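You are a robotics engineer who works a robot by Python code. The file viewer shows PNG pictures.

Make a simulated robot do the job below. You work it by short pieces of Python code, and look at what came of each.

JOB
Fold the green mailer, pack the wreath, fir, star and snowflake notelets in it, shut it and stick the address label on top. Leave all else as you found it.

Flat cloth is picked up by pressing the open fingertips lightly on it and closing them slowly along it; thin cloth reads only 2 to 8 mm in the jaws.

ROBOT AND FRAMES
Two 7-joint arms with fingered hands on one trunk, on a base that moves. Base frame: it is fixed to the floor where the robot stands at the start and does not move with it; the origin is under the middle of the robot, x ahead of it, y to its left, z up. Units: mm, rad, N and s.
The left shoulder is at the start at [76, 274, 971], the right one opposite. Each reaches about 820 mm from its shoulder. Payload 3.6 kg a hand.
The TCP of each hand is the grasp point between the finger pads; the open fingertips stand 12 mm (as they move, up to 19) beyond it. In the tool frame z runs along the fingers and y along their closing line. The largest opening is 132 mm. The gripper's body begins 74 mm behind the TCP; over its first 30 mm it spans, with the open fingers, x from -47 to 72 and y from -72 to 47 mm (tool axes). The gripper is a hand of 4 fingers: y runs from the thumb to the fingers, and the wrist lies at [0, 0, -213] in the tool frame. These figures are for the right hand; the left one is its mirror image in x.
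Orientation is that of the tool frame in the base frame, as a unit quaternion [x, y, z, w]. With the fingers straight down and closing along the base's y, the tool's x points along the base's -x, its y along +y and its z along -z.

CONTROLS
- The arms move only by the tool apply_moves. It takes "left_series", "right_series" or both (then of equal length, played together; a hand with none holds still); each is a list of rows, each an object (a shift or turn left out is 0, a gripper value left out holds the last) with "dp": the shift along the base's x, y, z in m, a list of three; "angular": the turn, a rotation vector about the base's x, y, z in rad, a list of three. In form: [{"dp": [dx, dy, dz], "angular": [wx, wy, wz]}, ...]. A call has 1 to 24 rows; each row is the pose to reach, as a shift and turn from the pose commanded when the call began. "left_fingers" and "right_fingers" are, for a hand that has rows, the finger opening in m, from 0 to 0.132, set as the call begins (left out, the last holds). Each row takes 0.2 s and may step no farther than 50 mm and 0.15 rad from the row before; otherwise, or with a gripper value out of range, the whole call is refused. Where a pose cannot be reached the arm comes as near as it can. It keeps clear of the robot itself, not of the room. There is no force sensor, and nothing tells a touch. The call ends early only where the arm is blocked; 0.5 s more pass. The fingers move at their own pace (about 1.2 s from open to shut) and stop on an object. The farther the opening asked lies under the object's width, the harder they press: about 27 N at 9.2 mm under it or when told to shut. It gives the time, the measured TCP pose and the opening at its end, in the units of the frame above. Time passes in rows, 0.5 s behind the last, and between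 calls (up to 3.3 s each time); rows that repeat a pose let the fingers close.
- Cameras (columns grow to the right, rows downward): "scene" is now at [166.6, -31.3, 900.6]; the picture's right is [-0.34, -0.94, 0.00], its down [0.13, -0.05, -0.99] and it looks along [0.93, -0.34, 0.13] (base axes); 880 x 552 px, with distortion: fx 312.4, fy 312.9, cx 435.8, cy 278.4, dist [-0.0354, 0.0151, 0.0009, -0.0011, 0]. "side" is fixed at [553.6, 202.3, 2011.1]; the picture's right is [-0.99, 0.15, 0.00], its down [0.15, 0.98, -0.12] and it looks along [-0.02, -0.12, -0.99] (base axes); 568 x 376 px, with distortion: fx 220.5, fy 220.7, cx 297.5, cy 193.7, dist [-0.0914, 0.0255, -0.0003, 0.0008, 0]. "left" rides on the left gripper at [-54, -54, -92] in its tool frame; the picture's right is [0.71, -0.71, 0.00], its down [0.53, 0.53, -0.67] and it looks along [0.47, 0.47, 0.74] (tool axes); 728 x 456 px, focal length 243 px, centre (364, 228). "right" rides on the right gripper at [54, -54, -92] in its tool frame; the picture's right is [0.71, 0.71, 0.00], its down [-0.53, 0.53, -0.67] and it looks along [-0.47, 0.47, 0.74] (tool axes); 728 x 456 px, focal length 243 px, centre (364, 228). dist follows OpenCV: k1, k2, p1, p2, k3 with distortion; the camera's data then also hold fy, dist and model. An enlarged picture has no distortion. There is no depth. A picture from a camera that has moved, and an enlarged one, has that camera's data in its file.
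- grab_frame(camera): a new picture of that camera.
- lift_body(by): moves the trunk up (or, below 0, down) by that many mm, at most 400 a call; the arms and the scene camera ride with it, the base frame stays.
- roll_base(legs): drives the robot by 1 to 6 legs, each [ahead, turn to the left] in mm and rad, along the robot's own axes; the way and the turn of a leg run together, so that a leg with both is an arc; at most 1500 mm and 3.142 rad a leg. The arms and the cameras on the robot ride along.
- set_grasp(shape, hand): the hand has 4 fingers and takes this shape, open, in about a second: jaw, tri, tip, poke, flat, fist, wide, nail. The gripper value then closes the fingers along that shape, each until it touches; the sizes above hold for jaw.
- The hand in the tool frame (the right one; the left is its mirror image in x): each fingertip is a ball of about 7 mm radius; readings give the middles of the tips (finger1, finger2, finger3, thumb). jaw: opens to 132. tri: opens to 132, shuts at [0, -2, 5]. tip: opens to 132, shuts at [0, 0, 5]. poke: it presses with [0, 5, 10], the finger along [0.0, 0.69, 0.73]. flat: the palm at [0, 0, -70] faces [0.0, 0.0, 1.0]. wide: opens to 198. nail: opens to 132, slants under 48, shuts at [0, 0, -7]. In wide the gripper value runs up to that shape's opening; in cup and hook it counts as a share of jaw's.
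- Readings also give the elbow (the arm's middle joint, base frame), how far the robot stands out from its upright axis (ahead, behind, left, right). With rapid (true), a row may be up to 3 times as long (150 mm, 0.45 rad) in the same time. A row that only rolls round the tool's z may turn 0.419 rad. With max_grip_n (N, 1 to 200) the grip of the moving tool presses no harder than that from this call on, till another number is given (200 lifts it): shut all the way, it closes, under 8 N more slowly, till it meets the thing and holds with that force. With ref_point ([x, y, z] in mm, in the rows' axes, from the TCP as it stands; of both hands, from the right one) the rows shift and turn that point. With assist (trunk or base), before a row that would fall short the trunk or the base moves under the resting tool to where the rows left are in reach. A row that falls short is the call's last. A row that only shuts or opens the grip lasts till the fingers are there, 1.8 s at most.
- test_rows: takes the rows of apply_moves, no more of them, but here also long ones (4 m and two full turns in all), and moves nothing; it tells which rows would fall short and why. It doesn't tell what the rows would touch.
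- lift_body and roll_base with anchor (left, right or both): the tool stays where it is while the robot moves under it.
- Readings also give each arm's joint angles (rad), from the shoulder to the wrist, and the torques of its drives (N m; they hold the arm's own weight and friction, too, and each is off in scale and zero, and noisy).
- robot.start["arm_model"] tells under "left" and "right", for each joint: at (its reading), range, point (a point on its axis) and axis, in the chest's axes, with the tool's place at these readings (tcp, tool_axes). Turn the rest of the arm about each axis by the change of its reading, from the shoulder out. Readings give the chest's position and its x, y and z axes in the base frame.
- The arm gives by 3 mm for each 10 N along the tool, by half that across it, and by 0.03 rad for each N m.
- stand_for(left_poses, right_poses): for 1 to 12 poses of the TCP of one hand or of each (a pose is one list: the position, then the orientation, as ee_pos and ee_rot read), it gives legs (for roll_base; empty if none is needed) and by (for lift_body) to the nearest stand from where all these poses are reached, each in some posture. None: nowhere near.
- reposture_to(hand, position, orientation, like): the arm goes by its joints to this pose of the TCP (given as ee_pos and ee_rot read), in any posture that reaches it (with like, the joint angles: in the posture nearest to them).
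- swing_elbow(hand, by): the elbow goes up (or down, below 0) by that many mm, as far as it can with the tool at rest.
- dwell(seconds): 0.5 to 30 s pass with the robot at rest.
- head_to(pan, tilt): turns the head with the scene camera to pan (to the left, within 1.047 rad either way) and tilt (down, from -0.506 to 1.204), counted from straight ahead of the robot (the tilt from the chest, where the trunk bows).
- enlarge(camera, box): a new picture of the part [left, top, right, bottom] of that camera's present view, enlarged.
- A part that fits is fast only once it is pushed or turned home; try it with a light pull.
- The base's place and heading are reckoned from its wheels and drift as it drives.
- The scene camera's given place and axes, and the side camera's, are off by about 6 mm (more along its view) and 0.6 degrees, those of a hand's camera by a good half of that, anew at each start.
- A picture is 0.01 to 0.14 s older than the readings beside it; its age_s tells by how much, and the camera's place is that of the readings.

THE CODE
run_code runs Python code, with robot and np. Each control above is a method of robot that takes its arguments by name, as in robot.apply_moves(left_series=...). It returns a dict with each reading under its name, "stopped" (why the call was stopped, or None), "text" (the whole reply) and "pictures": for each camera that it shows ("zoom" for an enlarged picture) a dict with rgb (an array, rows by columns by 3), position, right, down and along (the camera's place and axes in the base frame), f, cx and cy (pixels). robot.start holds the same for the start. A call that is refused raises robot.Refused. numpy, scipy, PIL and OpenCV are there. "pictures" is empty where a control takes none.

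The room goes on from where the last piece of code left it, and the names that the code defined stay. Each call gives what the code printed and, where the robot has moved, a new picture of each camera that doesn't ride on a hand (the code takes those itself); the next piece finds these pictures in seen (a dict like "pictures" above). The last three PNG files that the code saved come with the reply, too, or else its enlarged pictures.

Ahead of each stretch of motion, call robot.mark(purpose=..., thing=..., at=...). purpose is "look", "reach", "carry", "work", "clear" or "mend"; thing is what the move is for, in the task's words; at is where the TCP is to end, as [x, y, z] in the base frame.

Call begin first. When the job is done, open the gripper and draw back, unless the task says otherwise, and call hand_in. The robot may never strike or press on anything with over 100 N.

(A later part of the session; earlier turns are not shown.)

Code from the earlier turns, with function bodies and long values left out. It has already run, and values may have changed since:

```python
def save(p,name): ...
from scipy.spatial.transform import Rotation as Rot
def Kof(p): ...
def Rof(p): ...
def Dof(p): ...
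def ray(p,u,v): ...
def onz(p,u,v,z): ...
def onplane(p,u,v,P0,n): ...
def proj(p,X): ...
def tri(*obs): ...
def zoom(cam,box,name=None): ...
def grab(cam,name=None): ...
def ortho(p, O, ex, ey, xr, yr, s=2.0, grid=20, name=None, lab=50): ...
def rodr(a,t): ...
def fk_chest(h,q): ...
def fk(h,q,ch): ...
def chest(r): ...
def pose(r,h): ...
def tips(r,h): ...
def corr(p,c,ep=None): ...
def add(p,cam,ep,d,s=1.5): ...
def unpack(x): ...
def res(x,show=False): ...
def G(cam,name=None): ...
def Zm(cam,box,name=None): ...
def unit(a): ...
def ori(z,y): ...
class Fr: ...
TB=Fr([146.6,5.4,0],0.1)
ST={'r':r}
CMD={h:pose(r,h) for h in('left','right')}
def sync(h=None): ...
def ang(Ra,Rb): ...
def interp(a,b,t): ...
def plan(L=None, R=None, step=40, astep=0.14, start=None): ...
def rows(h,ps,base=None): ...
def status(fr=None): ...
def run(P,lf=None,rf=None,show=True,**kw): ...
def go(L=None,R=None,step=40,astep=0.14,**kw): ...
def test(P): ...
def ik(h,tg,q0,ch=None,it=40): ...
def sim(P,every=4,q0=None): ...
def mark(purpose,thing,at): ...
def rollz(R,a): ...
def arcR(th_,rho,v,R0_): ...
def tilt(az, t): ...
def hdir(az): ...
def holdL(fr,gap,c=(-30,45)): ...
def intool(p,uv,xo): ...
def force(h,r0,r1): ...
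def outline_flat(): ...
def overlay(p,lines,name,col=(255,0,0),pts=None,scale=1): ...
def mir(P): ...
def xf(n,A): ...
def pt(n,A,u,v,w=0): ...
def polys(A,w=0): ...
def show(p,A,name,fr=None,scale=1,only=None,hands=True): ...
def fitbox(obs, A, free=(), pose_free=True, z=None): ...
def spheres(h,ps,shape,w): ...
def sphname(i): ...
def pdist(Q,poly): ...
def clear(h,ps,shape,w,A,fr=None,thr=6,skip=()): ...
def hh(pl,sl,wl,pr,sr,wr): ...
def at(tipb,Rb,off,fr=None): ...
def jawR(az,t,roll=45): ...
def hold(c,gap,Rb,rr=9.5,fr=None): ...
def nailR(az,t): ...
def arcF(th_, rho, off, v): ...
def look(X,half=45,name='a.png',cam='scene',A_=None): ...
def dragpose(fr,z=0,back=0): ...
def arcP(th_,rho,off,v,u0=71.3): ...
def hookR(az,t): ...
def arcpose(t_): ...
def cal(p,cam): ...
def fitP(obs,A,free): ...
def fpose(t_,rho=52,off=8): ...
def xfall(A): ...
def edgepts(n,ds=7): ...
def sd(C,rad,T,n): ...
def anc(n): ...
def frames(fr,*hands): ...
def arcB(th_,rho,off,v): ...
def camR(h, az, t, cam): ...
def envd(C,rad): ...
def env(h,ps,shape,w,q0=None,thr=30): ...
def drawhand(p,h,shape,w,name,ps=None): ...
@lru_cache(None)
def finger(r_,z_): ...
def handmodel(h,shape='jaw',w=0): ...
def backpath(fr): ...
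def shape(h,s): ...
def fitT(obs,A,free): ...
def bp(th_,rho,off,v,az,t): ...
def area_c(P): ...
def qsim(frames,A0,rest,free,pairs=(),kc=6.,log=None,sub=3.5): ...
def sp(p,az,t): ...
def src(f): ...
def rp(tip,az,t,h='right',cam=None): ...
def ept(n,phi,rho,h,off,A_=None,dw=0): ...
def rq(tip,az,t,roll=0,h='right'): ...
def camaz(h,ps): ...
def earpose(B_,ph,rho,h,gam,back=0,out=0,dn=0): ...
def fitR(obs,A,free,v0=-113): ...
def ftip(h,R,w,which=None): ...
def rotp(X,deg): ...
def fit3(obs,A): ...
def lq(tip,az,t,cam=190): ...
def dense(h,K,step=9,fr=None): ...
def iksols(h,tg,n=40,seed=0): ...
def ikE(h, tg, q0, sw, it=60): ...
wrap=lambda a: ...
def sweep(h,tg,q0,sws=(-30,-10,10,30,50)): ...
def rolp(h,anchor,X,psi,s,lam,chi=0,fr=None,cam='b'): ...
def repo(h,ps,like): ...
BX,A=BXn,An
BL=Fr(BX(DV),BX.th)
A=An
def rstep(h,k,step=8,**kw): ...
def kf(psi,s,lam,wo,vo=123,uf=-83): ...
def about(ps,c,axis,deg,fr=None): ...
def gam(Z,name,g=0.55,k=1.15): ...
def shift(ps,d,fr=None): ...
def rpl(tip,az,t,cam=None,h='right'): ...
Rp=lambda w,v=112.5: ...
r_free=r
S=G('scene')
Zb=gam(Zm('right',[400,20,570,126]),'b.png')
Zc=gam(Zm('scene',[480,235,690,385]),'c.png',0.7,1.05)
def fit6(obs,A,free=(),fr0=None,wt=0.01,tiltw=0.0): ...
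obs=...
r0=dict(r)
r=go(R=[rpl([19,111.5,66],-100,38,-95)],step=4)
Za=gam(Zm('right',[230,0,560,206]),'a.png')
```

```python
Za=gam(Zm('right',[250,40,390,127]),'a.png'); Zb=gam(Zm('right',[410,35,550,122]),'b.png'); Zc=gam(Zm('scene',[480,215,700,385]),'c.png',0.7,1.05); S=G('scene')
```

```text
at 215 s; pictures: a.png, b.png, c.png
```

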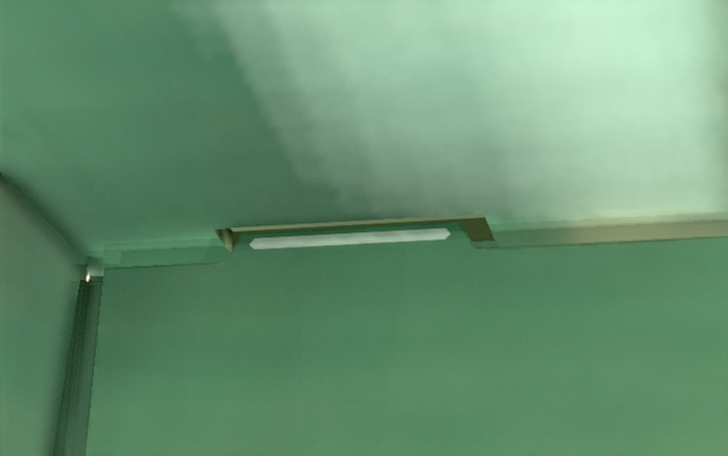

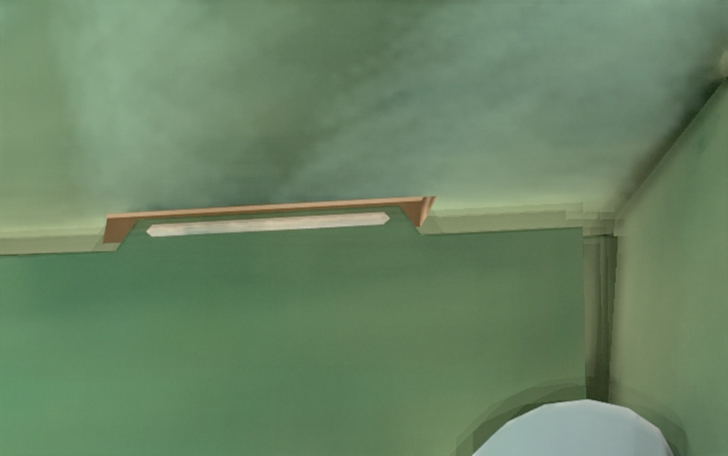

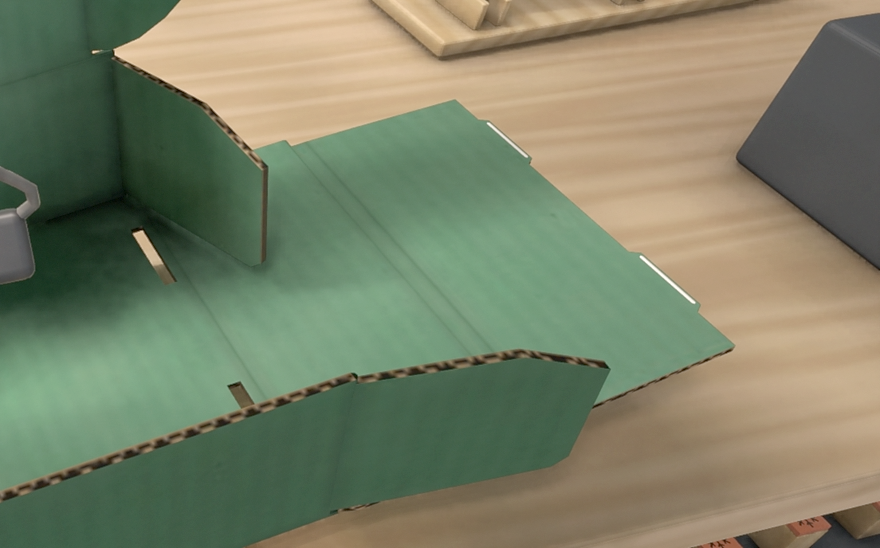

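```python
obs=[(Za,(216,229),'base',(53,104.2,0)),(Za,(485,217),'base',(22.6,104.2,0)),(Zb,(106,214),'base',(-22.6,104.2,0)),(Zb,(437,196),'base',(-53,104.2,0)),
 (Zc,(131,232),'base',(53,-104.2,0)),(Zc,(164,285),'base',(22.6,-104.2,0)),(Zc,(227,385),'base',(-22.6,-104.2,0)),
 (Zc,(456,100),'iR',(65,-247.4,0)),(Zc,(735,347),'iR',(-65,-247.4,0)),(Zc,(288,141),'oR',(72,-178.7,0)),
 (Zc,(113,56),'B',(136.3,-110,0)),(Zc,(354,374),'F',(-136,-110,0)),(Zc,(262,166),'eBR',(117.9,-176.7,0)),(Zc,(520,351),'eFR',(-131.2,-151.6,0)),
 (S,(221,149),'lid',(273,102,0))]
fr,a,x=fit6(obs,dict(A,eBR=70,B=83),['oR','B','F','eBR','eFR','lid'])
class F6:
    def __init__(s,x,fr0=None):
        fr0=fr0 or BX; s.O=fr0.O+fr0.R@x[:3]; s.R=fr0.R@Rot.from_rotvec(np.radians(x[3:6])).as_matrix()
    def __call__(s,P): return np.array(P,float)@s.R.T+s.O
    def inv(s,P): return (np.array(P,float)-s.O)@s.R
B6=F6(x)
def ray_v(p,uv,v,fr):
    return fr.inv(onplane(p,uv[0],uv[1],fr([0,v,0]),fr.R[:,1]))
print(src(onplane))
Rr=G('right')
for v in (104.5,105.5):
    print(v,[np.round(ray_v(p,uv,v,B6),1).tolist() for p,uv in [(Za,(241,234)),(Za,(458,222)),(Za,(474,248)),(Za,(104,268)),(Zb,(137,217)),(Zb,(402,206)),(Zb,(116,252)),(Zb,(582,227)),(Rr,(260,201)),(Rr,(480,209))]])
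print('right tips',B6.inv(tips(ST['r'],'right'))); print('left tips',B6.inv(tips(ST['r'],'left')))
print('left bottom edge w',BX.inv(B6([[70,114.5,-3],[-64,114.5,-3]])))
```

```text
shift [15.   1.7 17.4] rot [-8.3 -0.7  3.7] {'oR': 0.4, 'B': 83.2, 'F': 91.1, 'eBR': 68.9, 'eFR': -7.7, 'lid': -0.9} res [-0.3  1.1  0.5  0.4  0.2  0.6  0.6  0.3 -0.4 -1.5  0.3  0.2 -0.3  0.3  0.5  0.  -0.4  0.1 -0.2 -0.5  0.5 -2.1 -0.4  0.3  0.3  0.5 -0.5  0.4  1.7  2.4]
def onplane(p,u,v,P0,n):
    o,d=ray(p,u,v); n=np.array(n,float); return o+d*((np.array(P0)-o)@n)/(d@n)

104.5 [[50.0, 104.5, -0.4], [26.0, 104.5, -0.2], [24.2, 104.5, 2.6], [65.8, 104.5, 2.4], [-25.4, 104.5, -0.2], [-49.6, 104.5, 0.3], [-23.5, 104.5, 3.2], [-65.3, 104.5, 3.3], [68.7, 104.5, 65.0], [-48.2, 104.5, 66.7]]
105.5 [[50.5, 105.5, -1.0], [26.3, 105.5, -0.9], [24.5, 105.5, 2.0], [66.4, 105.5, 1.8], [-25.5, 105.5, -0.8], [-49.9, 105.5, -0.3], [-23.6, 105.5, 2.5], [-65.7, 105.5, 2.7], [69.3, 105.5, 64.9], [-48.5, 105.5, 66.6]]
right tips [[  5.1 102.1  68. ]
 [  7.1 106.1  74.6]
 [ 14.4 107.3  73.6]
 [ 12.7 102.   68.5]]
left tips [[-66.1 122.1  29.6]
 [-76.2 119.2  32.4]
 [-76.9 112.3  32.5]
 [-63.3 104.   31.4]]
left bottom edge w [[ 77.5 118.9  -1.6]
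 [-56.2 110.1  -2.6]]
at 215 s; pictures: none, as the robot has not moved
```

```python
piv=BL.inv(B6([0,114.5,-3])); ax=BL.R.T@B6.R[:,0]; ax[2]=0; ax=unit(ax); print(piv,ax)
Lt=shift(about(CMD['left'],piv,ax,8),[0,1.2,0]); Rt=shift(CMD['right'],[0.6,-11.3,-6])
print(hh(Lt,'jaw',12,shift(Rt,[0,0,12]),'jaw',0))
mark('mend','green mailer: lay it flat again and press the left tabs home',Rt[0])
r=go(L=[Lt],R=[Rt],step=3,astep=0.03)
print('force on right',force('right',r_free,r)); print(BL.inv(tips(r,'right'))); print(BL.inv(tips(r,'left')))
Za=gam(Zm('right',[230,0,560,206]),'a.png'); gam(G('right'),'b.png',0.7,1.05)
```

```text
[  8.2 111.6  -2.1] [1.  0.1 0. ]
cam-f35 5
L tcp [-65.9 109.4  31.7] err [ 1.8  0.6 -1.3] aerr 0.004 w 29.1 q [1.51, 0.44, -1.9, 2.05, 1.2, -0.99, -1.92] elb [ 354.5  301.  1203.4]
   tau [10.19, 3.75, 4.83, -0.95, -0.14, 0.86, 0.11]
R tcp [ 17.1 101.   76.5] err [-1.4  1.8 11.8] aerr 0.024 w 0.0 q [0.92, 0.5, -1.26, 1.91, -2.25, 0.91, 2.4] elb [ 293.9 -366.6 1056.9]
   tau [6.29, 4.87, -4.26, -2.41, 0.08, 1.71, -0.13]
t 216.7 chest [149.6, 5.0, 1211.5] stopped None
force on right [-0.3 -5.1 26.6]
[[ 13.6  98.9  69. ]
 [ 13.9 106.2  74.5]
 [ 24.4 106.   74.9]
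 [ 21.7  99.2  68.4]]
[[-58.4 113.9  30.1]
 [-68.4 110.5  32.9]
 [-68.8 102.9  33.6]
 [-54.5  96.1  31.9]]
at 217 s; pictures: scene, side, a.png, b.png
```

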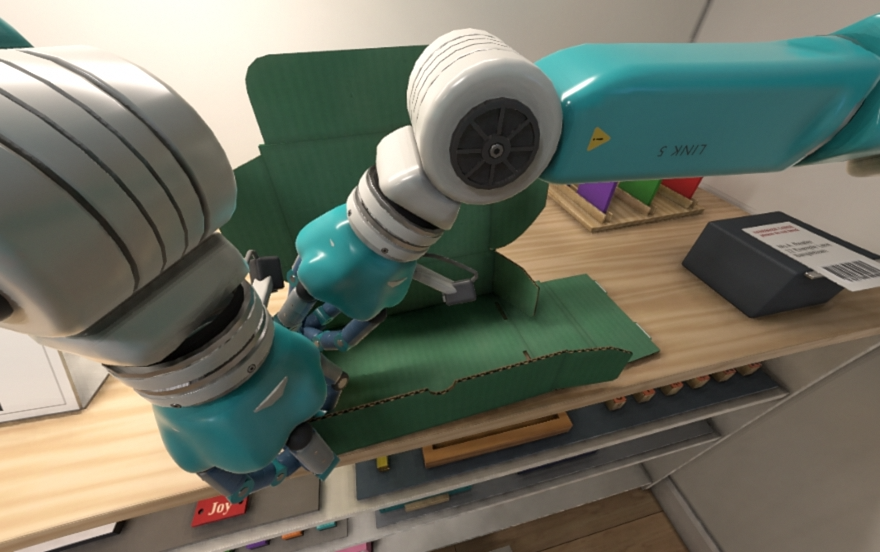

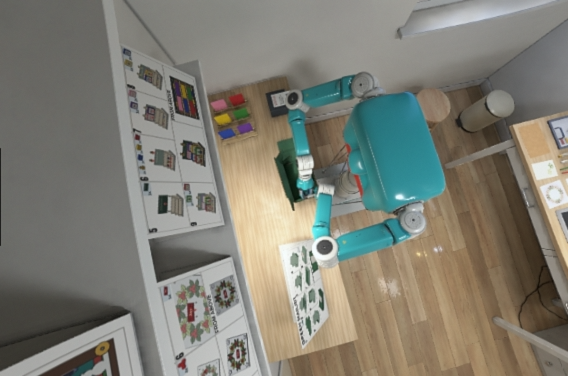

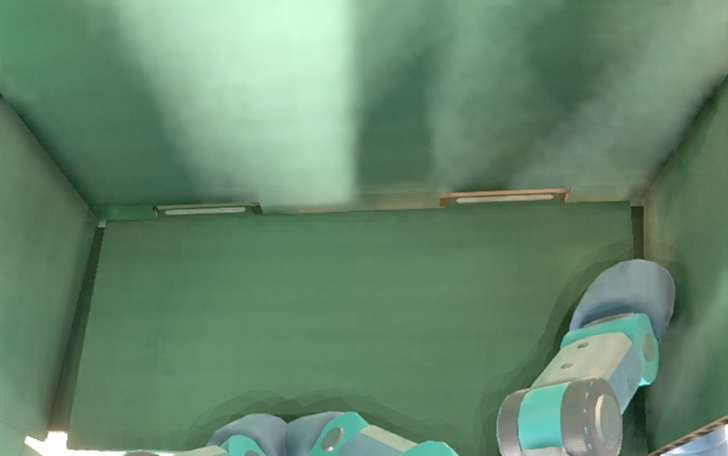

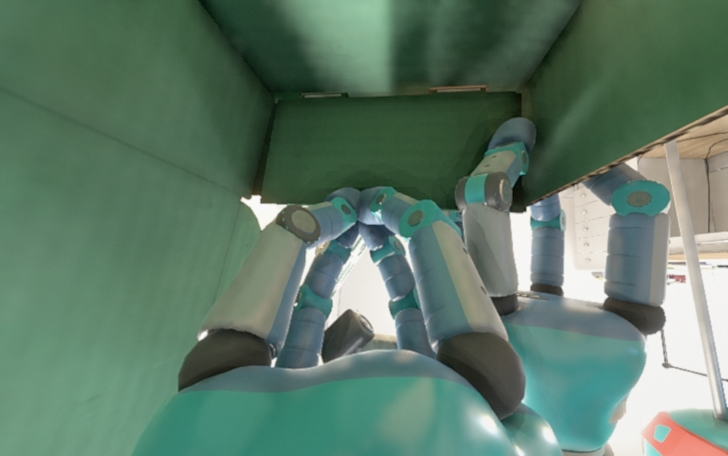

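```python
Za=gam(Zm('right',[255,50,395,137]),'a.png'); Zb=gam(Zm('right',[405,45,545,132]),'b.png'); Zc=gam(Zm('scene',[480,235,690,385]),'c.png',0.7,1.05); S=G('scene'); Rr=G('right')
```

```text
at 217 s; pictures: a.png, b.png, c.png
```

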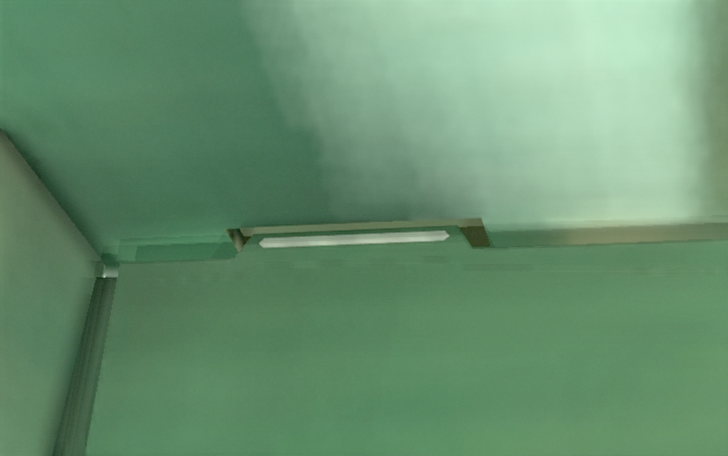

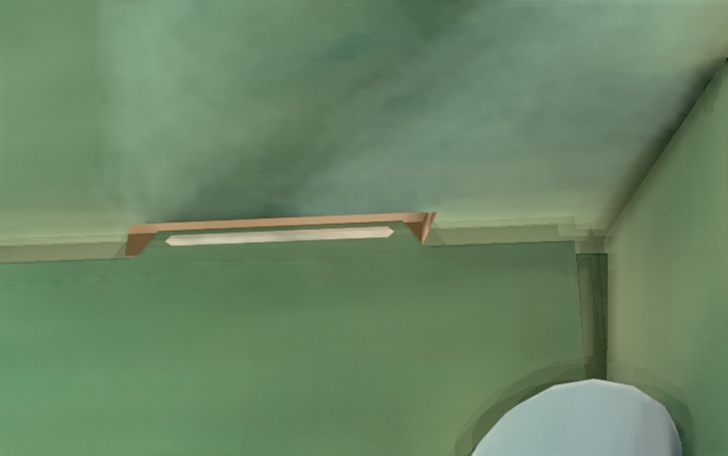

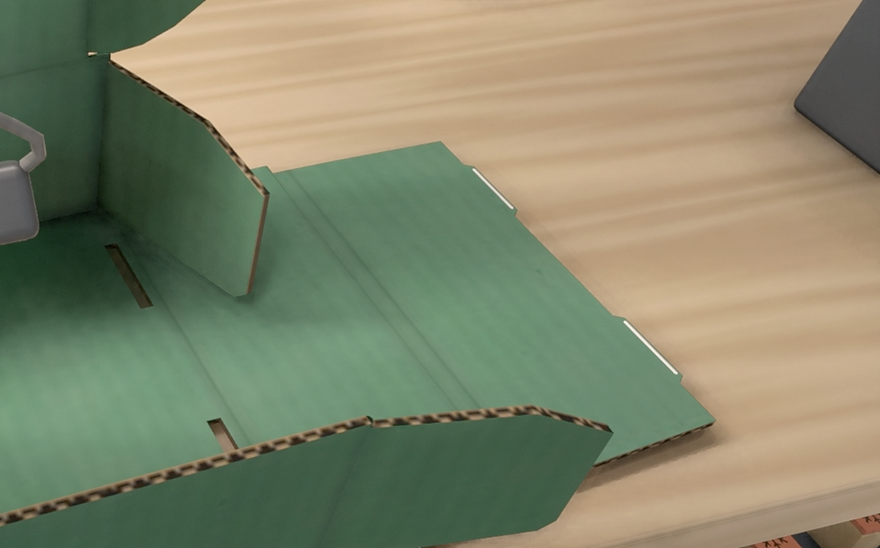

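```python
mark('work','green mailer: ease the pinch so the left tabs drop into their slots',CMD['left'][0])
r=run({'left':[CMD['left']]*2},lf=14,max_grip_n=6)
print('force on right',force('right',r_free,r)); print(BL.inv(tips(r,'right'))); print(BL.inv(tips(r,'left')))
Za=gam(Zm('right',[255,50,395,137]),'a.png'); Zb=gam(Zm('right',[405,45,545,132]),'b.png')
```

```text
L tcp [-66.4 108.8  32.3] err [ 1.3 -0.1 -0.7] aerr 0.003 w 24.5 q [1.51, 0.44, -1.9, 2.06, 1.2, -0.98, -1.92] elb [ 355.6  304.  1203.7]
   tau [9.76, 5.15, 3.42, -1.15, -0.07, -0.01, 0.2]
R tcp [16.2 99.  76.6] err [-2.3 -0.3 11.9] aerr 0.025 w 0.0 q [0.92, 0.5, -1.26, 1.91, -2.25, 0.91, 2.4] elb [ 293.5 -368.3 1055. ]
   tau [6.15, 3.99, -4.08, -2.01, 0.08, 1.63, -0.07]
t 218.3 chest [149.4, 4.5, 1211.5] stopped None
force on right [ 0.1 -6.4 26.7]
[[ 12.7  96.9  69.1]
 [ 13.  104.2  74.6]
 [ 23.5 104.   75. ]
 [ 20.8  97.2  68.5]]
[[-58.  114.8  28.9]
 [-74.2 114.5  28.8]
 [-74.5  97.2  28.9]
 [-53.1  92.4  29. ]]
at 218 s; pictures: scene, side, a.png, b.png
```

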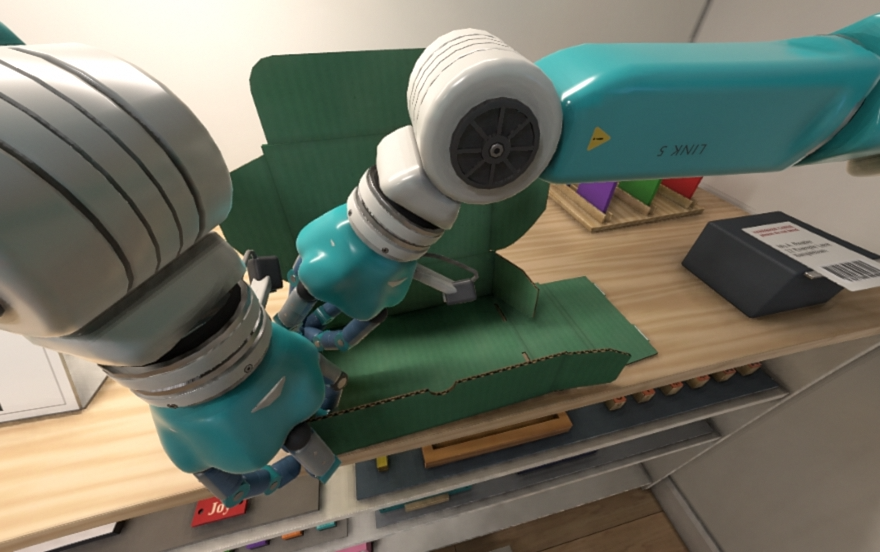

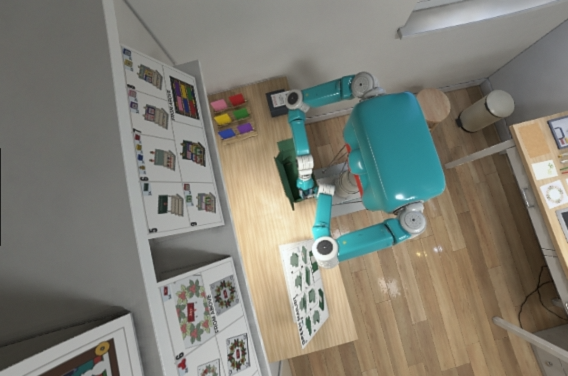

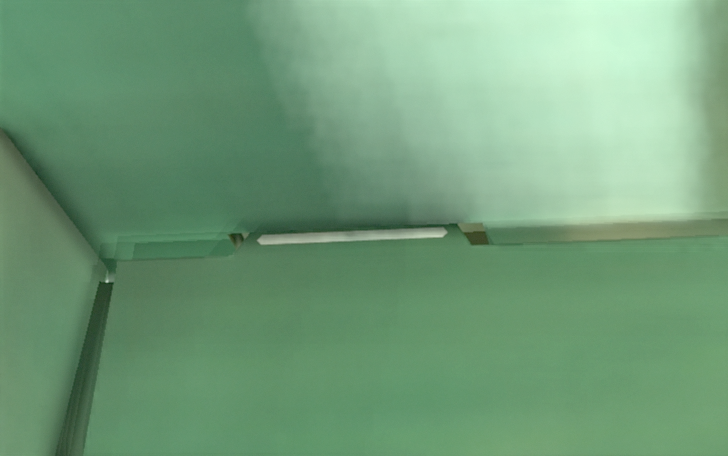

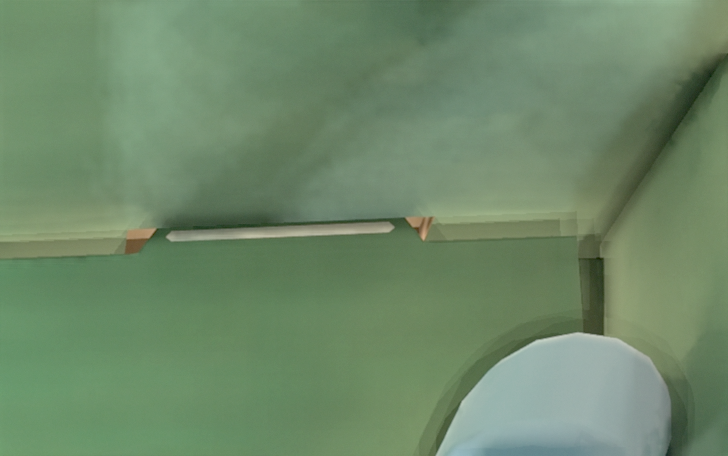

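```python
r=run({'left':[CMD['left']]},lf=14,max_grip_n=12,show=False)
Zb0=gam(Zm('right',[405,45,545,132]),'c.png')
Rt=shift(CMD['right'],[0.5,-1,-8])
mark('work','green mailer: press the left inner wall down so its tabs click',Rt[0])
r=go(R=[Rt],step=3)
print('force on right',force('right',r_free,r)); print(BL.inv(tips(r,'right'))); print(BL.inv(tips(r,'left')))
Za=gam(Zm('right',[255,50,395,137]),'a.png'); Zb=gam(Zm('right',[405,45,545,132]),'b.png')
```

```text
L tcp [-65.9 109.4  32.7] err [ 1.8  0.6 -0.3] aerr 0.003 w 18.5 q [1.51, 0.44, -1.9, 2.06, 1.2, -0.98, -1.92] elb [ 355.6  304.  1203.7]
   tau [9.06, 3.15, 4.13, 0.66, 0.41, 0.79, 0.18]
R tcp [ 16.4 101.9  76. ] err [-2.6  3.6 19.3] aerr 0.040 w 0.0 q [0.92, 0.5, -1.26, 1.9, -2.25, 0.89, 2.39] elb [ 290.3 -367.6 1056.2]
   tau [0.85, 6.71, -9.98, -6.32, -0.43, 3.0, -0.18]
t 220.6 chest [148.8, 4.5, 1212.0] stopped None
force on right [ -3.6 -10.6  44.8]
[[ 12.9  99.9  68.5]
 [ 13.1 107.1  74.1]
 [ 23.6 106.9  74.5]
 [ 21.  100.2  67.9]]
[[-58.  113.3  28.8]
 [-69.3 111.3  30.3]
 [-68.7 102.4  31.2]
 [-54.7  95.7  29.7]]
at 221 s; pictures: scene, side, c.png, a.png, b.png
```

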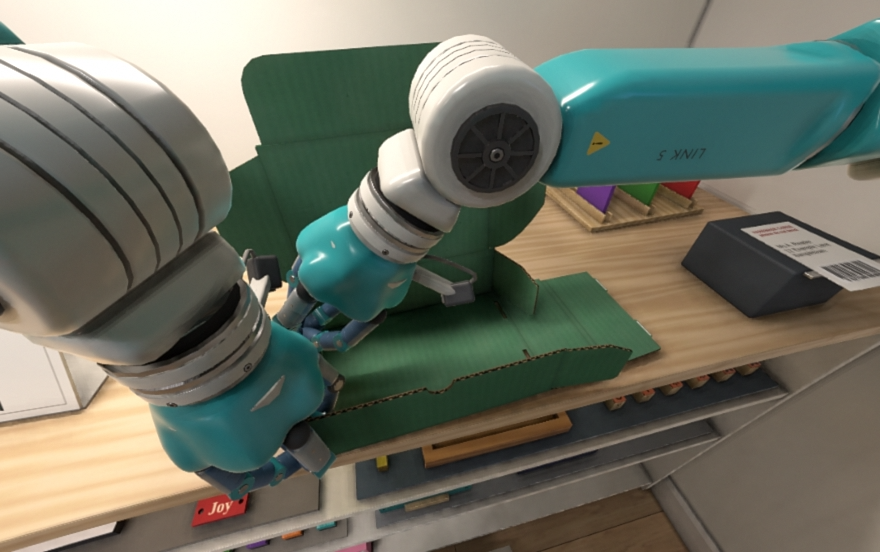

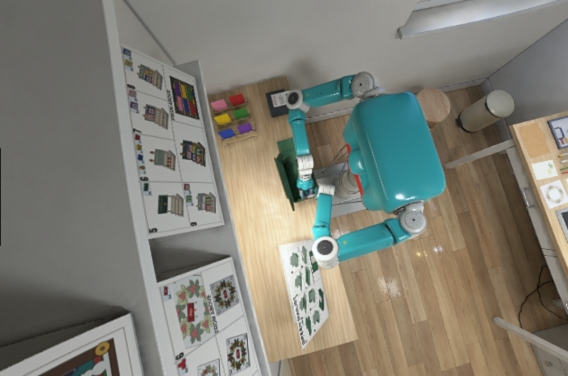

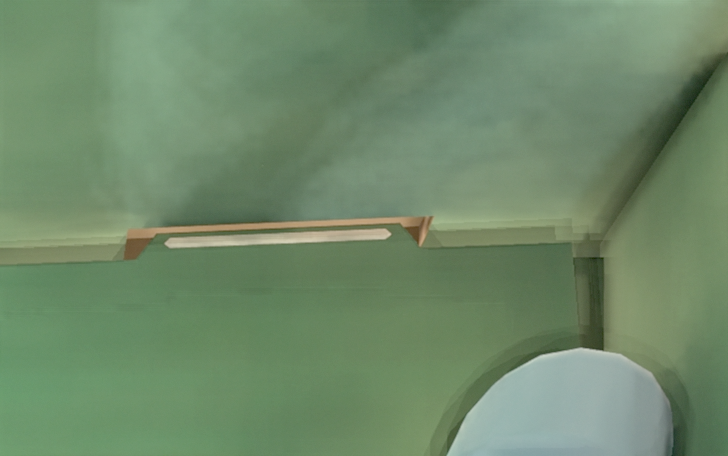

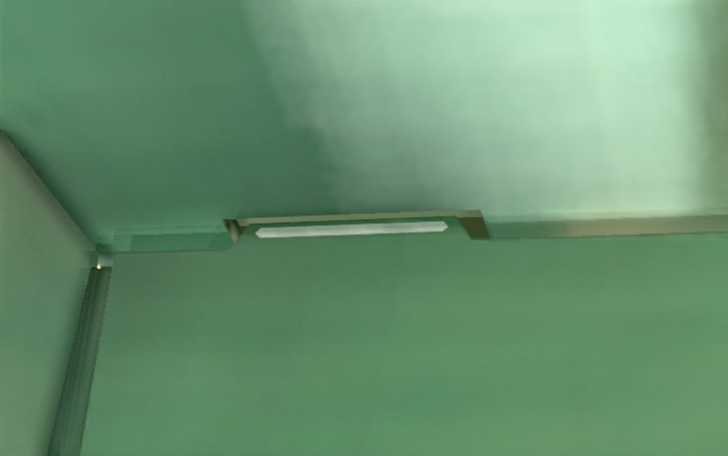

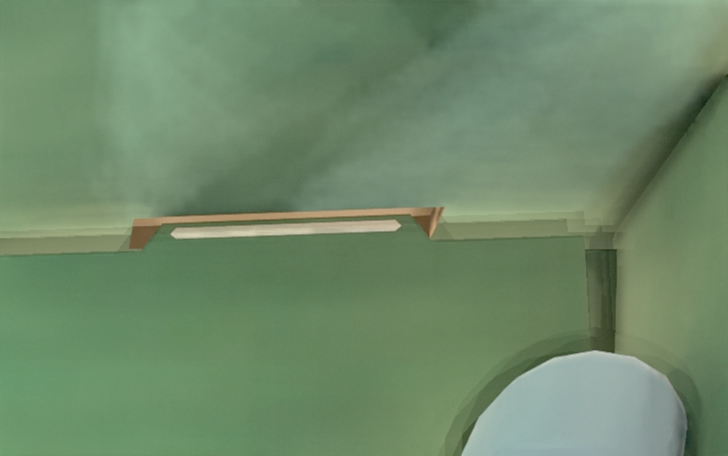

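```python
mark('work','green mailer: check that the left tabs hold',CMD['left'][0])
r=go(L=[CMD['left']],R=[shift(CMD['right'],[0,1,12])],step=6,lf=30,max_grip_n=200,show=False)
print(BL.inv(tips(r,'left')),r['left_width'])
Zb0=gam(Zm('right',[405,45,545,132]),'c.png')
r=go(R=[shift(CMD['right'],[-2,0,12])],step=6)
print('force on right',force('right',r_free,r)); print(BL.inv(tips(r,'right'))); print(BL.inv(tips(r,'left')))
Za=gam(Zm('right',[230,0,560,206]),'a.png'); Zb=gam(Zm('right',[405,35,545,122]),'b.png')
```

```text
[[-56.1 118.1  28.7]
 [-77.7 116.7  30.9]
 [-77.2  97.6  30.8]
 [-53.9  91.6  31. ]] 28.7
L tcp [-67.  108.7  32.8] err [ 0.7 -0.1 -0.2] aerr 0.004 w 29.4 q [1.51, 0.44, -1.9, 2.06, 1.2, -0.98, -1.92] elb [ 353.6  303.2 1206.6]
   tau [9.81, 4.85, 3.53, -1.37, -0.13, 0.1, 0.21]
R tcp [18.  99.5 80.7] err [ 1.   0.3 -0. ] aerr 0.006 w 0.0 q [0.94, 0.51, -1.27, 1.92, -2.23, 0.94, 2.42] elb [ 297.  -366.8 1060.5]
   tau [14.51, 1.18, 6.6, 1.56, -0.07, -0.13, -0.1]
t 222.8 chest [151.6, 5.2, 1213.1] stopped None
force on right [-0.6 -1.9  1.7]
[[ 13.9  97.9  72.7]
 [ 14.8 104.7  78.6]
 [ 25.3 104.4  78.9]
 [ 22.7  98.2  74.5]]
[[-51.6 120.5  26.5]
 [-81.  120.7  27.5]
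 [-82.1  89.8  28.9]
 [-51.4  90.9  28. ]]
at 223 s; pictures: scene, side, c.png, a.png, b.png
```

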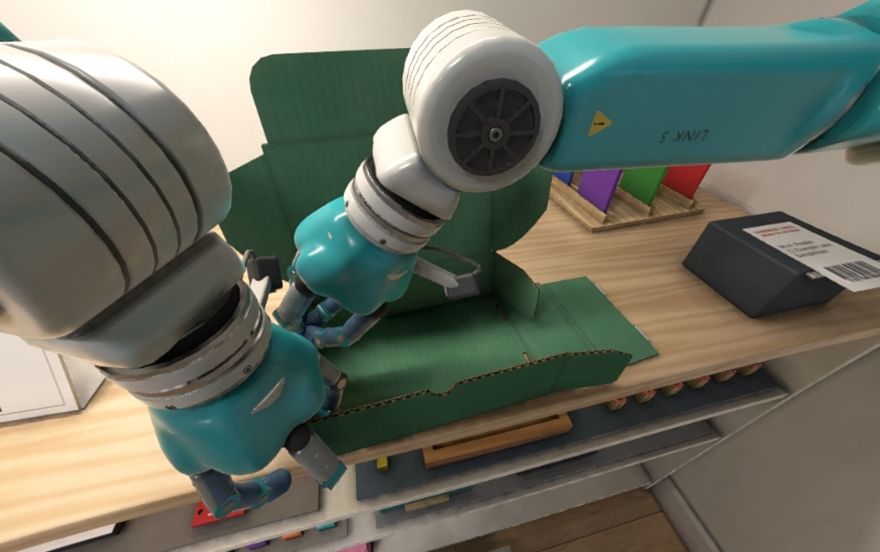

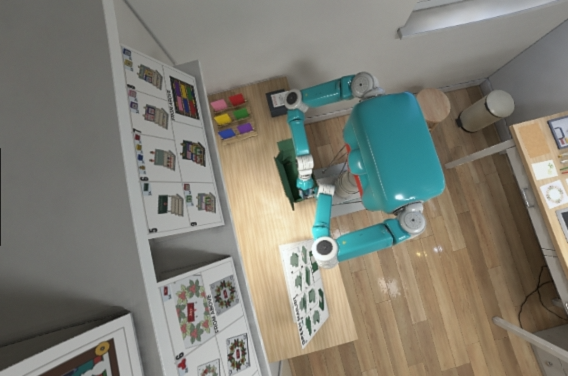

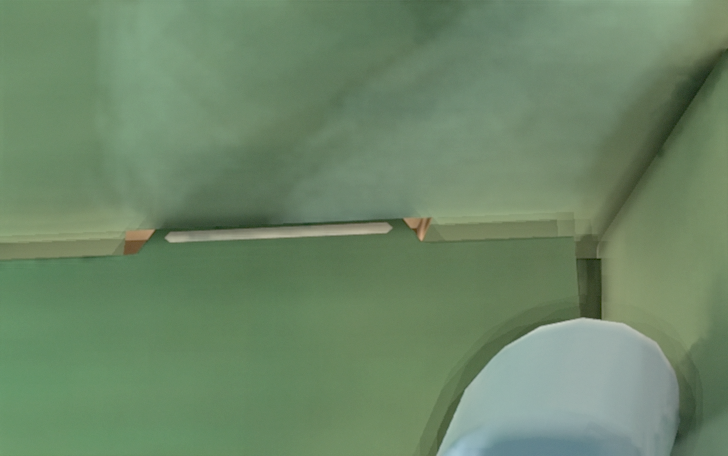

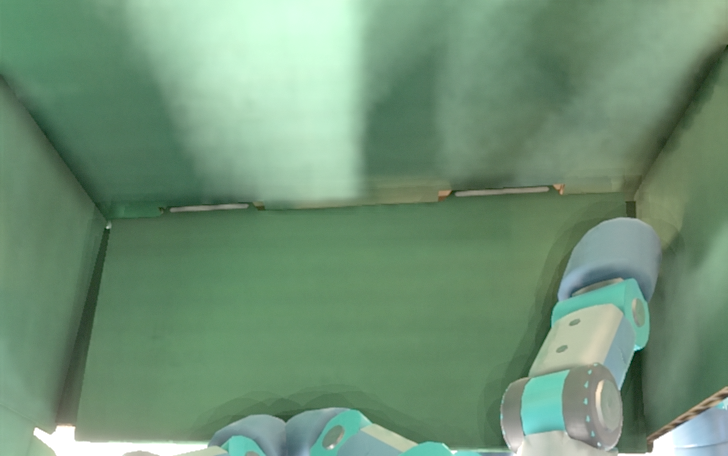

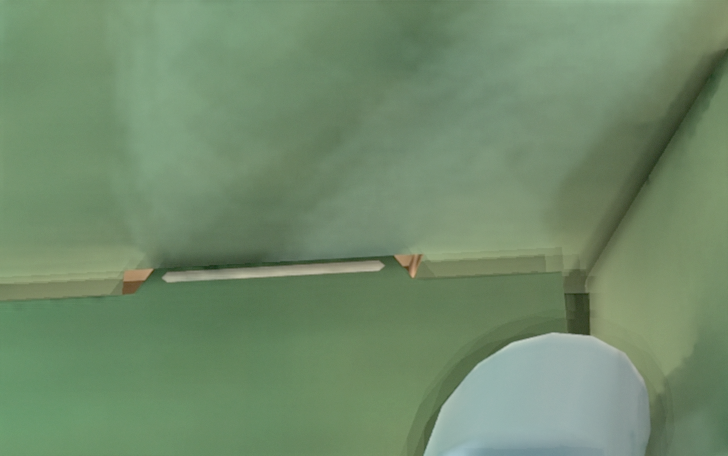

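```python
Za=gam(Zm('right',[255,40,395,127]),'a.png'); Zc=gam(Zm('scene',[480,235,690,385]),'c.png',0.7,1.05); S=G('scene')
for w in (57,80,95,110): print(w,np.round(handmodel('right','jaw',w)[[0,3,5,6,7,8,9,10,11]][:,[0,2,3]],0).astype(int).tolist())
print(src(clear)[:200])
import inspect
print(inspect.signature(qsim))
```

```text
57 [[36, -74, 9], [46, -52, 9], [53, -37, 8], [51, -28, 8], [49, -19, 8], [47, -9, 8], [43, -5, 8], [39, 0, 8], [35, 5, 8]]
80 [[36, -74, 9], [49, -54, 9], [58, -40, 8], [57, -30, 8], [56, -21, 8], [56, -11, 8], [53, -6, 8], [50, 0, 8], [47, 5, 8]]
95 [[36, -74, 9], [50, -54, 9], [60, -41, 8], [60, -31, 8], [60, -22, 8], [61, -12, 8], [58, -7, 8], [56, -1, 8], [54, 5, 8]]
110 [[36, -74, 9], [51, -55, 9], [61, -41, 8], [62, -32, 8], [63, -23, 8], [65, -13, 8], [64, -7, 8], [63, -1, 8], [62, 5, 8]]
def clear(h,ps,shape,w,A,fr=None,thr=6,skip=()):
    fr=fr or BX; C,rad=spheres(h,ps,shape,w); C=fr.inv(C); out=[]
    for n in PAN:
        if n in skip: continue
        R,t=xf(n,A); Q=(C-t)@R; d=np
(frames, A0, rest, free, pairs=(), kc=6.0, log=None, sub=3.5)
at 223 s; pictures: a.png, c.png
```

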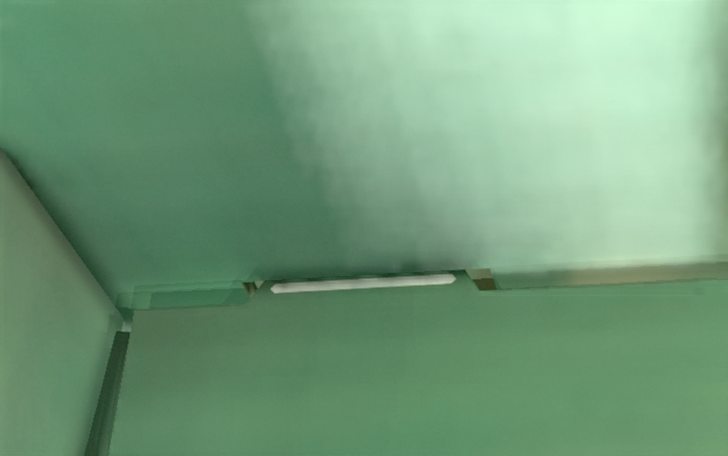

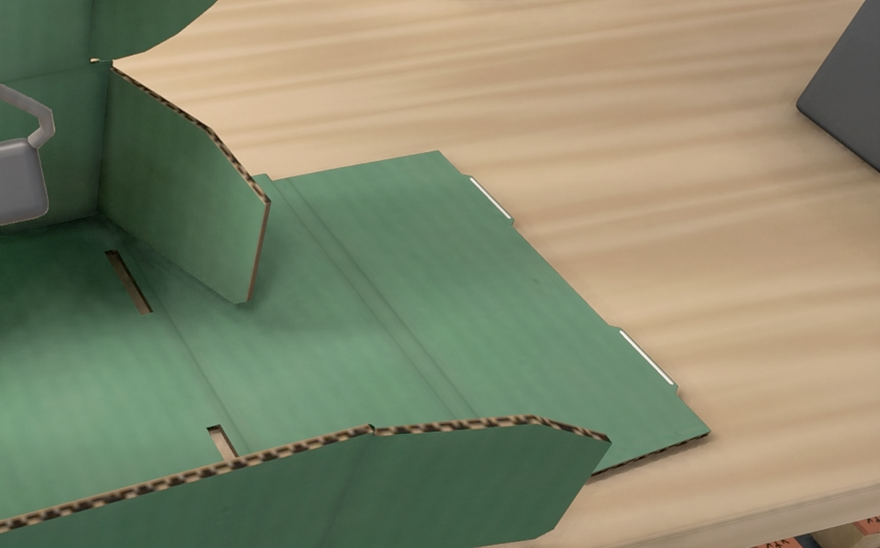

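```python
obs=[(Za,(243,282),'base',(53,104.2,0)),(Za,(489,267),'base',(22.6,104.2,0)),(Zb,(122,270),'base',(-22.6,104.2,0)),(Zb,(423,253),'base',(-53,104.2,0)),
 (Zc,(105,252),'base',(53,-104.2,0)),(Zc,(140,315),'base',(22.6,-104.2,0)),(Zc,(206,428),'base',(-22.6,-104.2,0)),
 (Zc,(437,151),'iR',(65,-247.4,0)),(Zc,(710,433),'iR',(-65,-247.4,0)),(Zc,(266,175),'oR',(72,-178.7,0)),
 (Zc,(111,66),'B',(136.3,-110,0)),(Zc,(371,425),'F',(-136,-110,0)),(Zc,(264,202),'eBR',(117.9,-176.7,0)),(Zc,(534,417),'eFR',(-131.2,-151.6,0))]
fr,a,x=fit6(obs,dict(A,eBR=70,B=83),['oR','B','F','eBR','eFR'])
BXold=BX; BX=fr; BL=Fr(BX([-0.5,1.7,0]),BX.th); A=a; A.update(sL=90,iL=90,oR=0)
print(TB.inv(BX.O),np.degrees(BX.th-TB.th),'table edge u at v=-215,0,110:',[round(BX.inv(TB([277,TB.inv(BX([-70,v,0]))[1],800]))[0],1) for v in(-215,0,110)])
print(BL.inv(tips(ST['r'],'left')))
def vert(h,c,camaz,az=0,t=0,fr=None): return at(c,camR(h,az,t,hdir(camaz)),[0,0,5.2],fr or BL)
for wv in (85,95,105):
    K=[(-44,-205,11),(-10,-200,11),(0,-185,11),(0,-140,11),(0,-97,11),(0,-150,11),(0,-200,11)]
    ps=plan(R=[vert('right',k,-90,fr=BX) for k in K[1:]],step=6,start={'right':vert('right',K[0],-90,fr=BX)})['right']
    print(wv); out=qsim(frames(BX,('right',ps,'jaw',wv)),A,dict(eFR=-8,eBR=69,dR=41),['eFR','eBR','dR'],log=8)
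    print(out if not isinstance(out,tuple) else out[1:])
```

```text
shift [15.4  0.4  1.3] rot [0.3 0.3 3.9] {'oR': 0.4, 'B': 83.7, 'F': 90.1, 'eBR': 68.9, 'eFR': -8.4} res [-0.8 -0.4  0.3 -0.1  0.3  0.1  0.8  0.2 -1.  -0.3 -0.1  0.3 -0.6 -0.2  0.6  0.9 -0.1 -0.8  0.3  0.1  0.4 -1.2 -0.1  0.1  0.2  0.3 -0.6  0.4]
[355.8 -49.6 802.8] 3.3635617862066893 table edge u at v=-215,0,110: [np.float64(-91.5), np.float64(-78.9), np.float64(-72.4)]
[[-58.6 125.4  26.5]
 [-87.8 127.6  27.5]
 [-91.   96.8  28.9]
 [-60.3  95.8  28. ]]
85
0 {'eFR': -18, 'eBR': 69, 'dR': 41} ['eFR:f25 7.3']
8 {'eFR': -8, 'eBR': 69, 'dR': 41} []
16 {'eFR': -8, 'eBR': 115, 'dR': 41} ['eBR:f35 2.0']
24 {'eFR': -8, 'eBR': 154, 'dR': 41} ['eBR:f38 1.1']
32 {'eFR': -8, 'eBR': 125, 'dR': 41} ['eBR:f35 1.0']
40 {'eFR': -8, 'eBR': 88, 'dR': 41} []
43 {'eFR': -8, 'eBR': 88, 'dR': 41} []
({'eFR': -8.0, 'eBR': 87.8305942513893, 'dR': 41.0},)
95
0 {'eFR': 1, 'eBR': 69, 'dR': 41} ['eFR:f211 15.1']
8 {'eFR': 49, 'eBR': 69, 'dR': 41} ['eFR:f25 1.0']
16 {'eFR': 122, 'eBR': 118, 'dR': 41} ['eFR:f27 1.8', 'eBR:f38 2.1']
24 {'eFR': 160, 'eBR': 156, 'dR': 41} ['eFR:f27 1.6', 'eBR:f38 1.8']
32 {'eFR': 134, 'eBR': 129, 'dR': 41} ['eFR:f27 1.3', 'eBR:f38 1.8']
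40 {'eFR': 93, 'eBR': 90, 'dR': 41} []
43 {'eFR': 93, 'eBR': 90, 'dR': 41} []
({'eFR': 93.33376870078851, 'eBR': 90.30668457945595, 'dR': 41.0},)
105
0 {'eFR': 0, 'eBR': 69, 'dR': 41} ['eFR:f211 0.3']
8 {'eFR': 49, 'eBR': 69, 'dR': 41} ['eFR:f29 1.2']
16 {'eFR': 127, 'eBR': 124, 'dR': 41} ['eFR:f28 3.3', 'eBR:f38 1.7']
24 {'eFR': 162, 'eBR': 159, 'dR': 41} ['eFR:f28 1.9', 'eBR:f39 1.8']
32 {'eFR': 139, 'eBR': 135, 'dR': 41} ['eFR:f28 2.2', 'eBR:f38 1.0']
40 {'eFR': 95, 'eBR': 93, 'dR': 41} []
43 {'eFR': 95, 'eBR': 93, 'dR': 41} []
({'eFR': 95.4541600305613, 'eBR': 92.91312644757849, 'dR': 41.0},)
at 223 s; pictures: none, as the robot has not moved
```

```python
def moved(fr,c,deg,d=(0,0)):
    Q=rodr([0,0,1],np.radians(deg)); C=fr([c[0],c[1],0]); return Fr(C+Q@(fr.O-C)+fr.R@[d[0],d[1],0],fr.th+np.radians(deg))
BT=moved(BX,(-60,225),-6.2); BTL=Fr(BT([-0.5,1.7,0]),BT.th); BM=moved(BL,(-60,225),-3.1)
print(TB.inv(BT.O),np.degrees(BT.th-TB.th),[round(BT.inv(TB([277,TB.inv(BT([-70,v,0]))[1],800]))[0],1) for v in(-215,0,110)])
Lc=CMD['left']; Rc=CMD['right']; print(BL.inv(Lc[0]),BL.inv(Rc[0]))
LW=[shift(Lc,[0,0,8]),shift(Lc,[0,0,40]),vert('left',[-66,100,88],20),vert('left',[-40,45,92],60),vert('left',[-14,-18,84],90),vert('left',[-10,-25,45],90),vert('left',[-12,-25,13],90)]
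RW=[rpl([8,75,90],-100,36,-95),rpl([0,0,98],-100,26,-95),rpl([-15,-70,100],-100,14,-93),vert('right',[-35,-140,100],-91,fr=BT),vert('right',[-48,-190,96],-90,fr=BT),vert('right',[-54,-203,88],-90,fr=BT),vert('right',[-54,-203,84],-90,fr=BT)]
P=plan(L=LW,R=RW,step=42); print(len(P['left']))
for i,(a_,b_) in enumerate(zip(P['left'],P['right'])):
    wv=min(96,30+i*22); print(i,np.round(BL.inv(a_[0])),hh(a_,'jaw',wv,b_,'jaw',min(98,i*22)),clear('left',a_,'jaw',wv,A),clear('right',b_,'jaw',min(98,i*22),A))
sim(P,4); test(P)
```

```text
[331.5 -56.2 802.8] -2.836438213793311 [np.float64(-43.9), np.float64(-54.6), np.float64(-60.0)]
[-75.  112.1  33. ] [ 8.8 96.8 80.7]
17
0 [-75. 112.  41.] b-f25 16 ['F:th11 1', 'eFL:th11 4', 'oL:f111 6', 'iL:th11 1'] []
1 [-75. 112.  57.] th5-f29 21 [] []
2 [-75. 112.  73.] th5-f29 34 [] []
3 [-72. 108.  80.] th5-f29 48 [] []
4 [-69. 104.  86.] f35-f28 67 [] []
5 [-66. 100.  93.] f37-f29 67 [] []
6 [-61.  89.  94.] f37-f29 58 [] []
7 [-56.  78.  95.] f37-f29 59 [] []
8 [-50.  67.  96.] f37-f29 67 [] []
9 [-45.  56.  96.] f37-f39 73 [] []
10 [-40.  45.  97.] f37-f38 76 [] []
11 [-34.  29.  95.] f37-f38 76 [] []
12 [-27.  14.  93.] f37-f38 82 [] []
13 [-20.  -2.  91.] wrist-wrist 85 [] []
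14 [-14. -18.  89.] f25-f37 76 [] []
15 [-10. -25.  50.] f25-f39 82 [] []
16 [-12. -25.  18.] f25-f310 87 ['base:f111 6'] []
l 0 tcp [273.7  59.5 843.8] e 0.1 [1.52, 0.45, -1.89, 2.07, 1.21, -0.99, -1.91] elb [ 354.8  302.6 1210.2] wr [ 275.6   70.6 1056.4]
l 4 tcp [280.2  51.8 889.3] e 0.0 [1.59, 0.47, -1.79, 2.1, 1.34, -1.08, -1.67] elb [ 355.8  299.6 1238.2] wr [ 280.3   55.5 1102.2]
l 8 tcp [300.9  16.  898.4] e 0.0 [1.59, 0.38, -1.7, 1.95, 1.43, -1.16, -1.21] elb [ 356.7  273.7 1230.3] wr [ 300.9   15.8 1111.3]
l 12 tcp [327.4 -36.1 896. ] e 0.0 [1.57, 0.24, -1.65, 1.7, 1.49, -1.2, -0.79] elb [ 353.1  232.1 1214.5] wr [ 327.4  -36.2 1108.9]
l 16 tcp [344.7 -73.6 821. ] e 0.0 [1.45, 0.04, -1.72, 1.36, 1.45, -1.14, -0.65] elb [ 334.6  187.4 1158.4] wr [ 344.7  -73.7 1033.9]
r 0 tcp [358.3  23.9 897.7] e 0.0 [0.99, 0.59, -1.27, 1.96, -2.1, 0.94, 2.32] elb [ 302.  -386.5 1084.3] wr [ 343.9 -100.4 1069.9]
r 4 tcp [347.7 -97.  907.8] e 0.0 [1.08, 0.84, -1.3, 2.14, -1.93, 1.18, 2.3] elb [ 295.  -446.5 1142. ] wr [ 340.2 -162.3 1110.3]
r 8 tcp [ 311.4 -164.7  908.2] e 0.0 [1.11, 0.95, -1.36, 2.29, -1.92, 1.36, 2.41] elb [ 284.  -470.4 1163.5] wr [ 308.5 -185.1 1120.1]
r 12 tcp [ 281.8 -219.   906. ] e 0.0 [1.08, 1.08, -1.4, 2.42, -1.95, 1.41, 2.43] elb [ 258.9 -501.7 1176.6] wr [ 281.8 -218.9 1118.9]
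r 16 tcp [ 267.5 -256.3  892. ] e 0.0 [1.01, 1.21, -1.43, 2.46, -2.01, 1.34, 2.35] elb [ 225.  -531.6 1183.7] wr [ 267.5 -256.2 1104.9]
every row is in reach
left fingertips at the last pose, as now bent (base frame): [[480.0, -21.0, 816.0], [485.0, -50.0, 816.0], [515.0, -46.0, 816.0], [509.0, -16.0, 816.0]]
right fingertips at the last pose, as now bent (base frame): [[434.0, -228.0, 886.0], [433.0, -218.0, 886.0], [443.0, -218.0, 885.0], [442.0, -226.0, 886.0]]
at 223 s; pictures: scene, side
```

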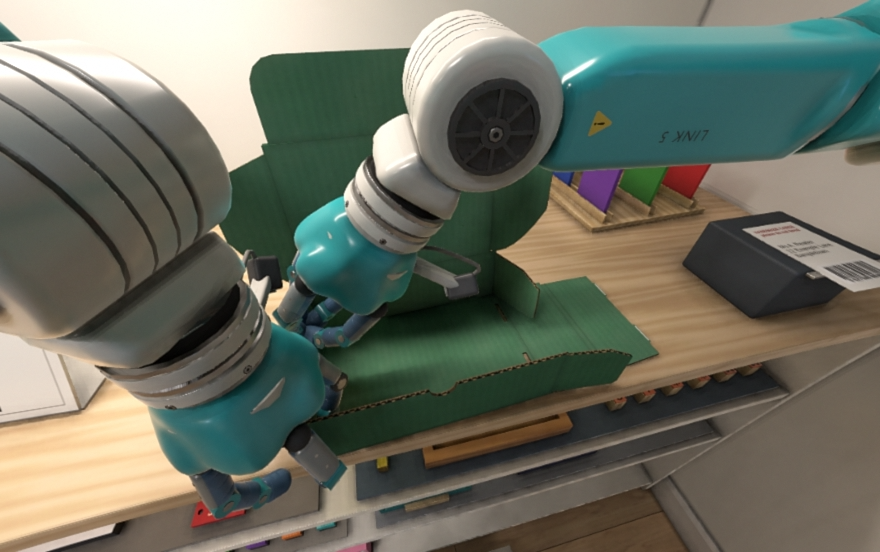

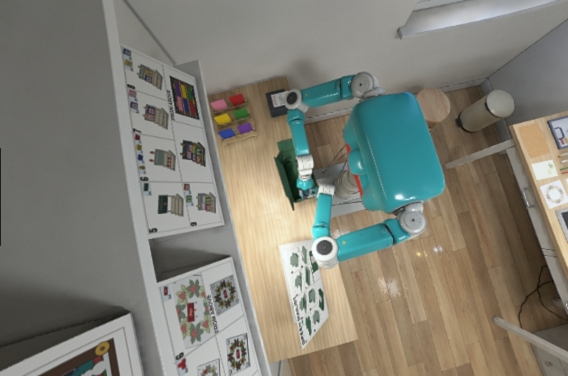

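```python
mark('reach','green mailer: left hand into the box, right hand to the right ears',LW[-1][0])
r=run(P,lf=96,show=False); r_freeL=r
Lh=lambda w,fr=None,c=(8,42): vert('left',[c[0],c[1],w],90,fr=fr or BTL)
LW2=[vert('left',[-18.8,-25,13],90),vert('left',[-18.8,-25,13],90,fr=BM),vert('left',[-18.8,-25,13],90,fr=BTL),vert('left',[-6,-5,13],90,fr=BTL),Lh(12),Lh(0)]
mark('work','green mailer: draw it forward so the right flap overhangs, and hold it down',LW2[-1][0])
r=go(L=LW2,R=[CMD['right']],step=[8,8,8,25,25,6],rf=98)
print(force('left',r_freeL,r),BTL.inv(tips(r,'left')))
S=G('scene'); show(S,A,'a.png',fr=BT,scale=2); gam(G('right'),'b.png',0.7,1.05); gam(G('left'),'c.png',0.7,1.05)
```

```text
L tcp [-11.6  38.   12.6] err [0.9 0.5 7.4] aerr 0.002 w 94.5 q [1.46, 0.22, -1.78, 1.6, 1.4, -1.07, -0.69] elb [ 348.5  239.7 1173.5]
   tau [6.61, 2.77, 0.62, -2.68, -0.16, 0.3, 0.15]
R tcp [ -99.4 -200.5   89.2] err [0.9 0.7 0. ] aerr 0.003 w 97.1 q [1.01, 1.22, -1.41, 2.47, -2.0, 1.35, 2.35] elb [ 222.5 -533.8 1178.8]
   tau [10.89, 5.66, 4.91, 1.11, -0.04, 0.06, -0.11]
t 230.1 chest [150.6, 5.6, 1211.2] stopped None
[ 0.3  1.8 14.8] [[-30.4  81.7   7.6]
 [-29.7   4.3   8.5]
 [ 46.9   4.2   7.9]
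 [ 46.9  81.4   8.1]]
at 230 s; pictures: scene, side, a.png, b.png, c.png
```

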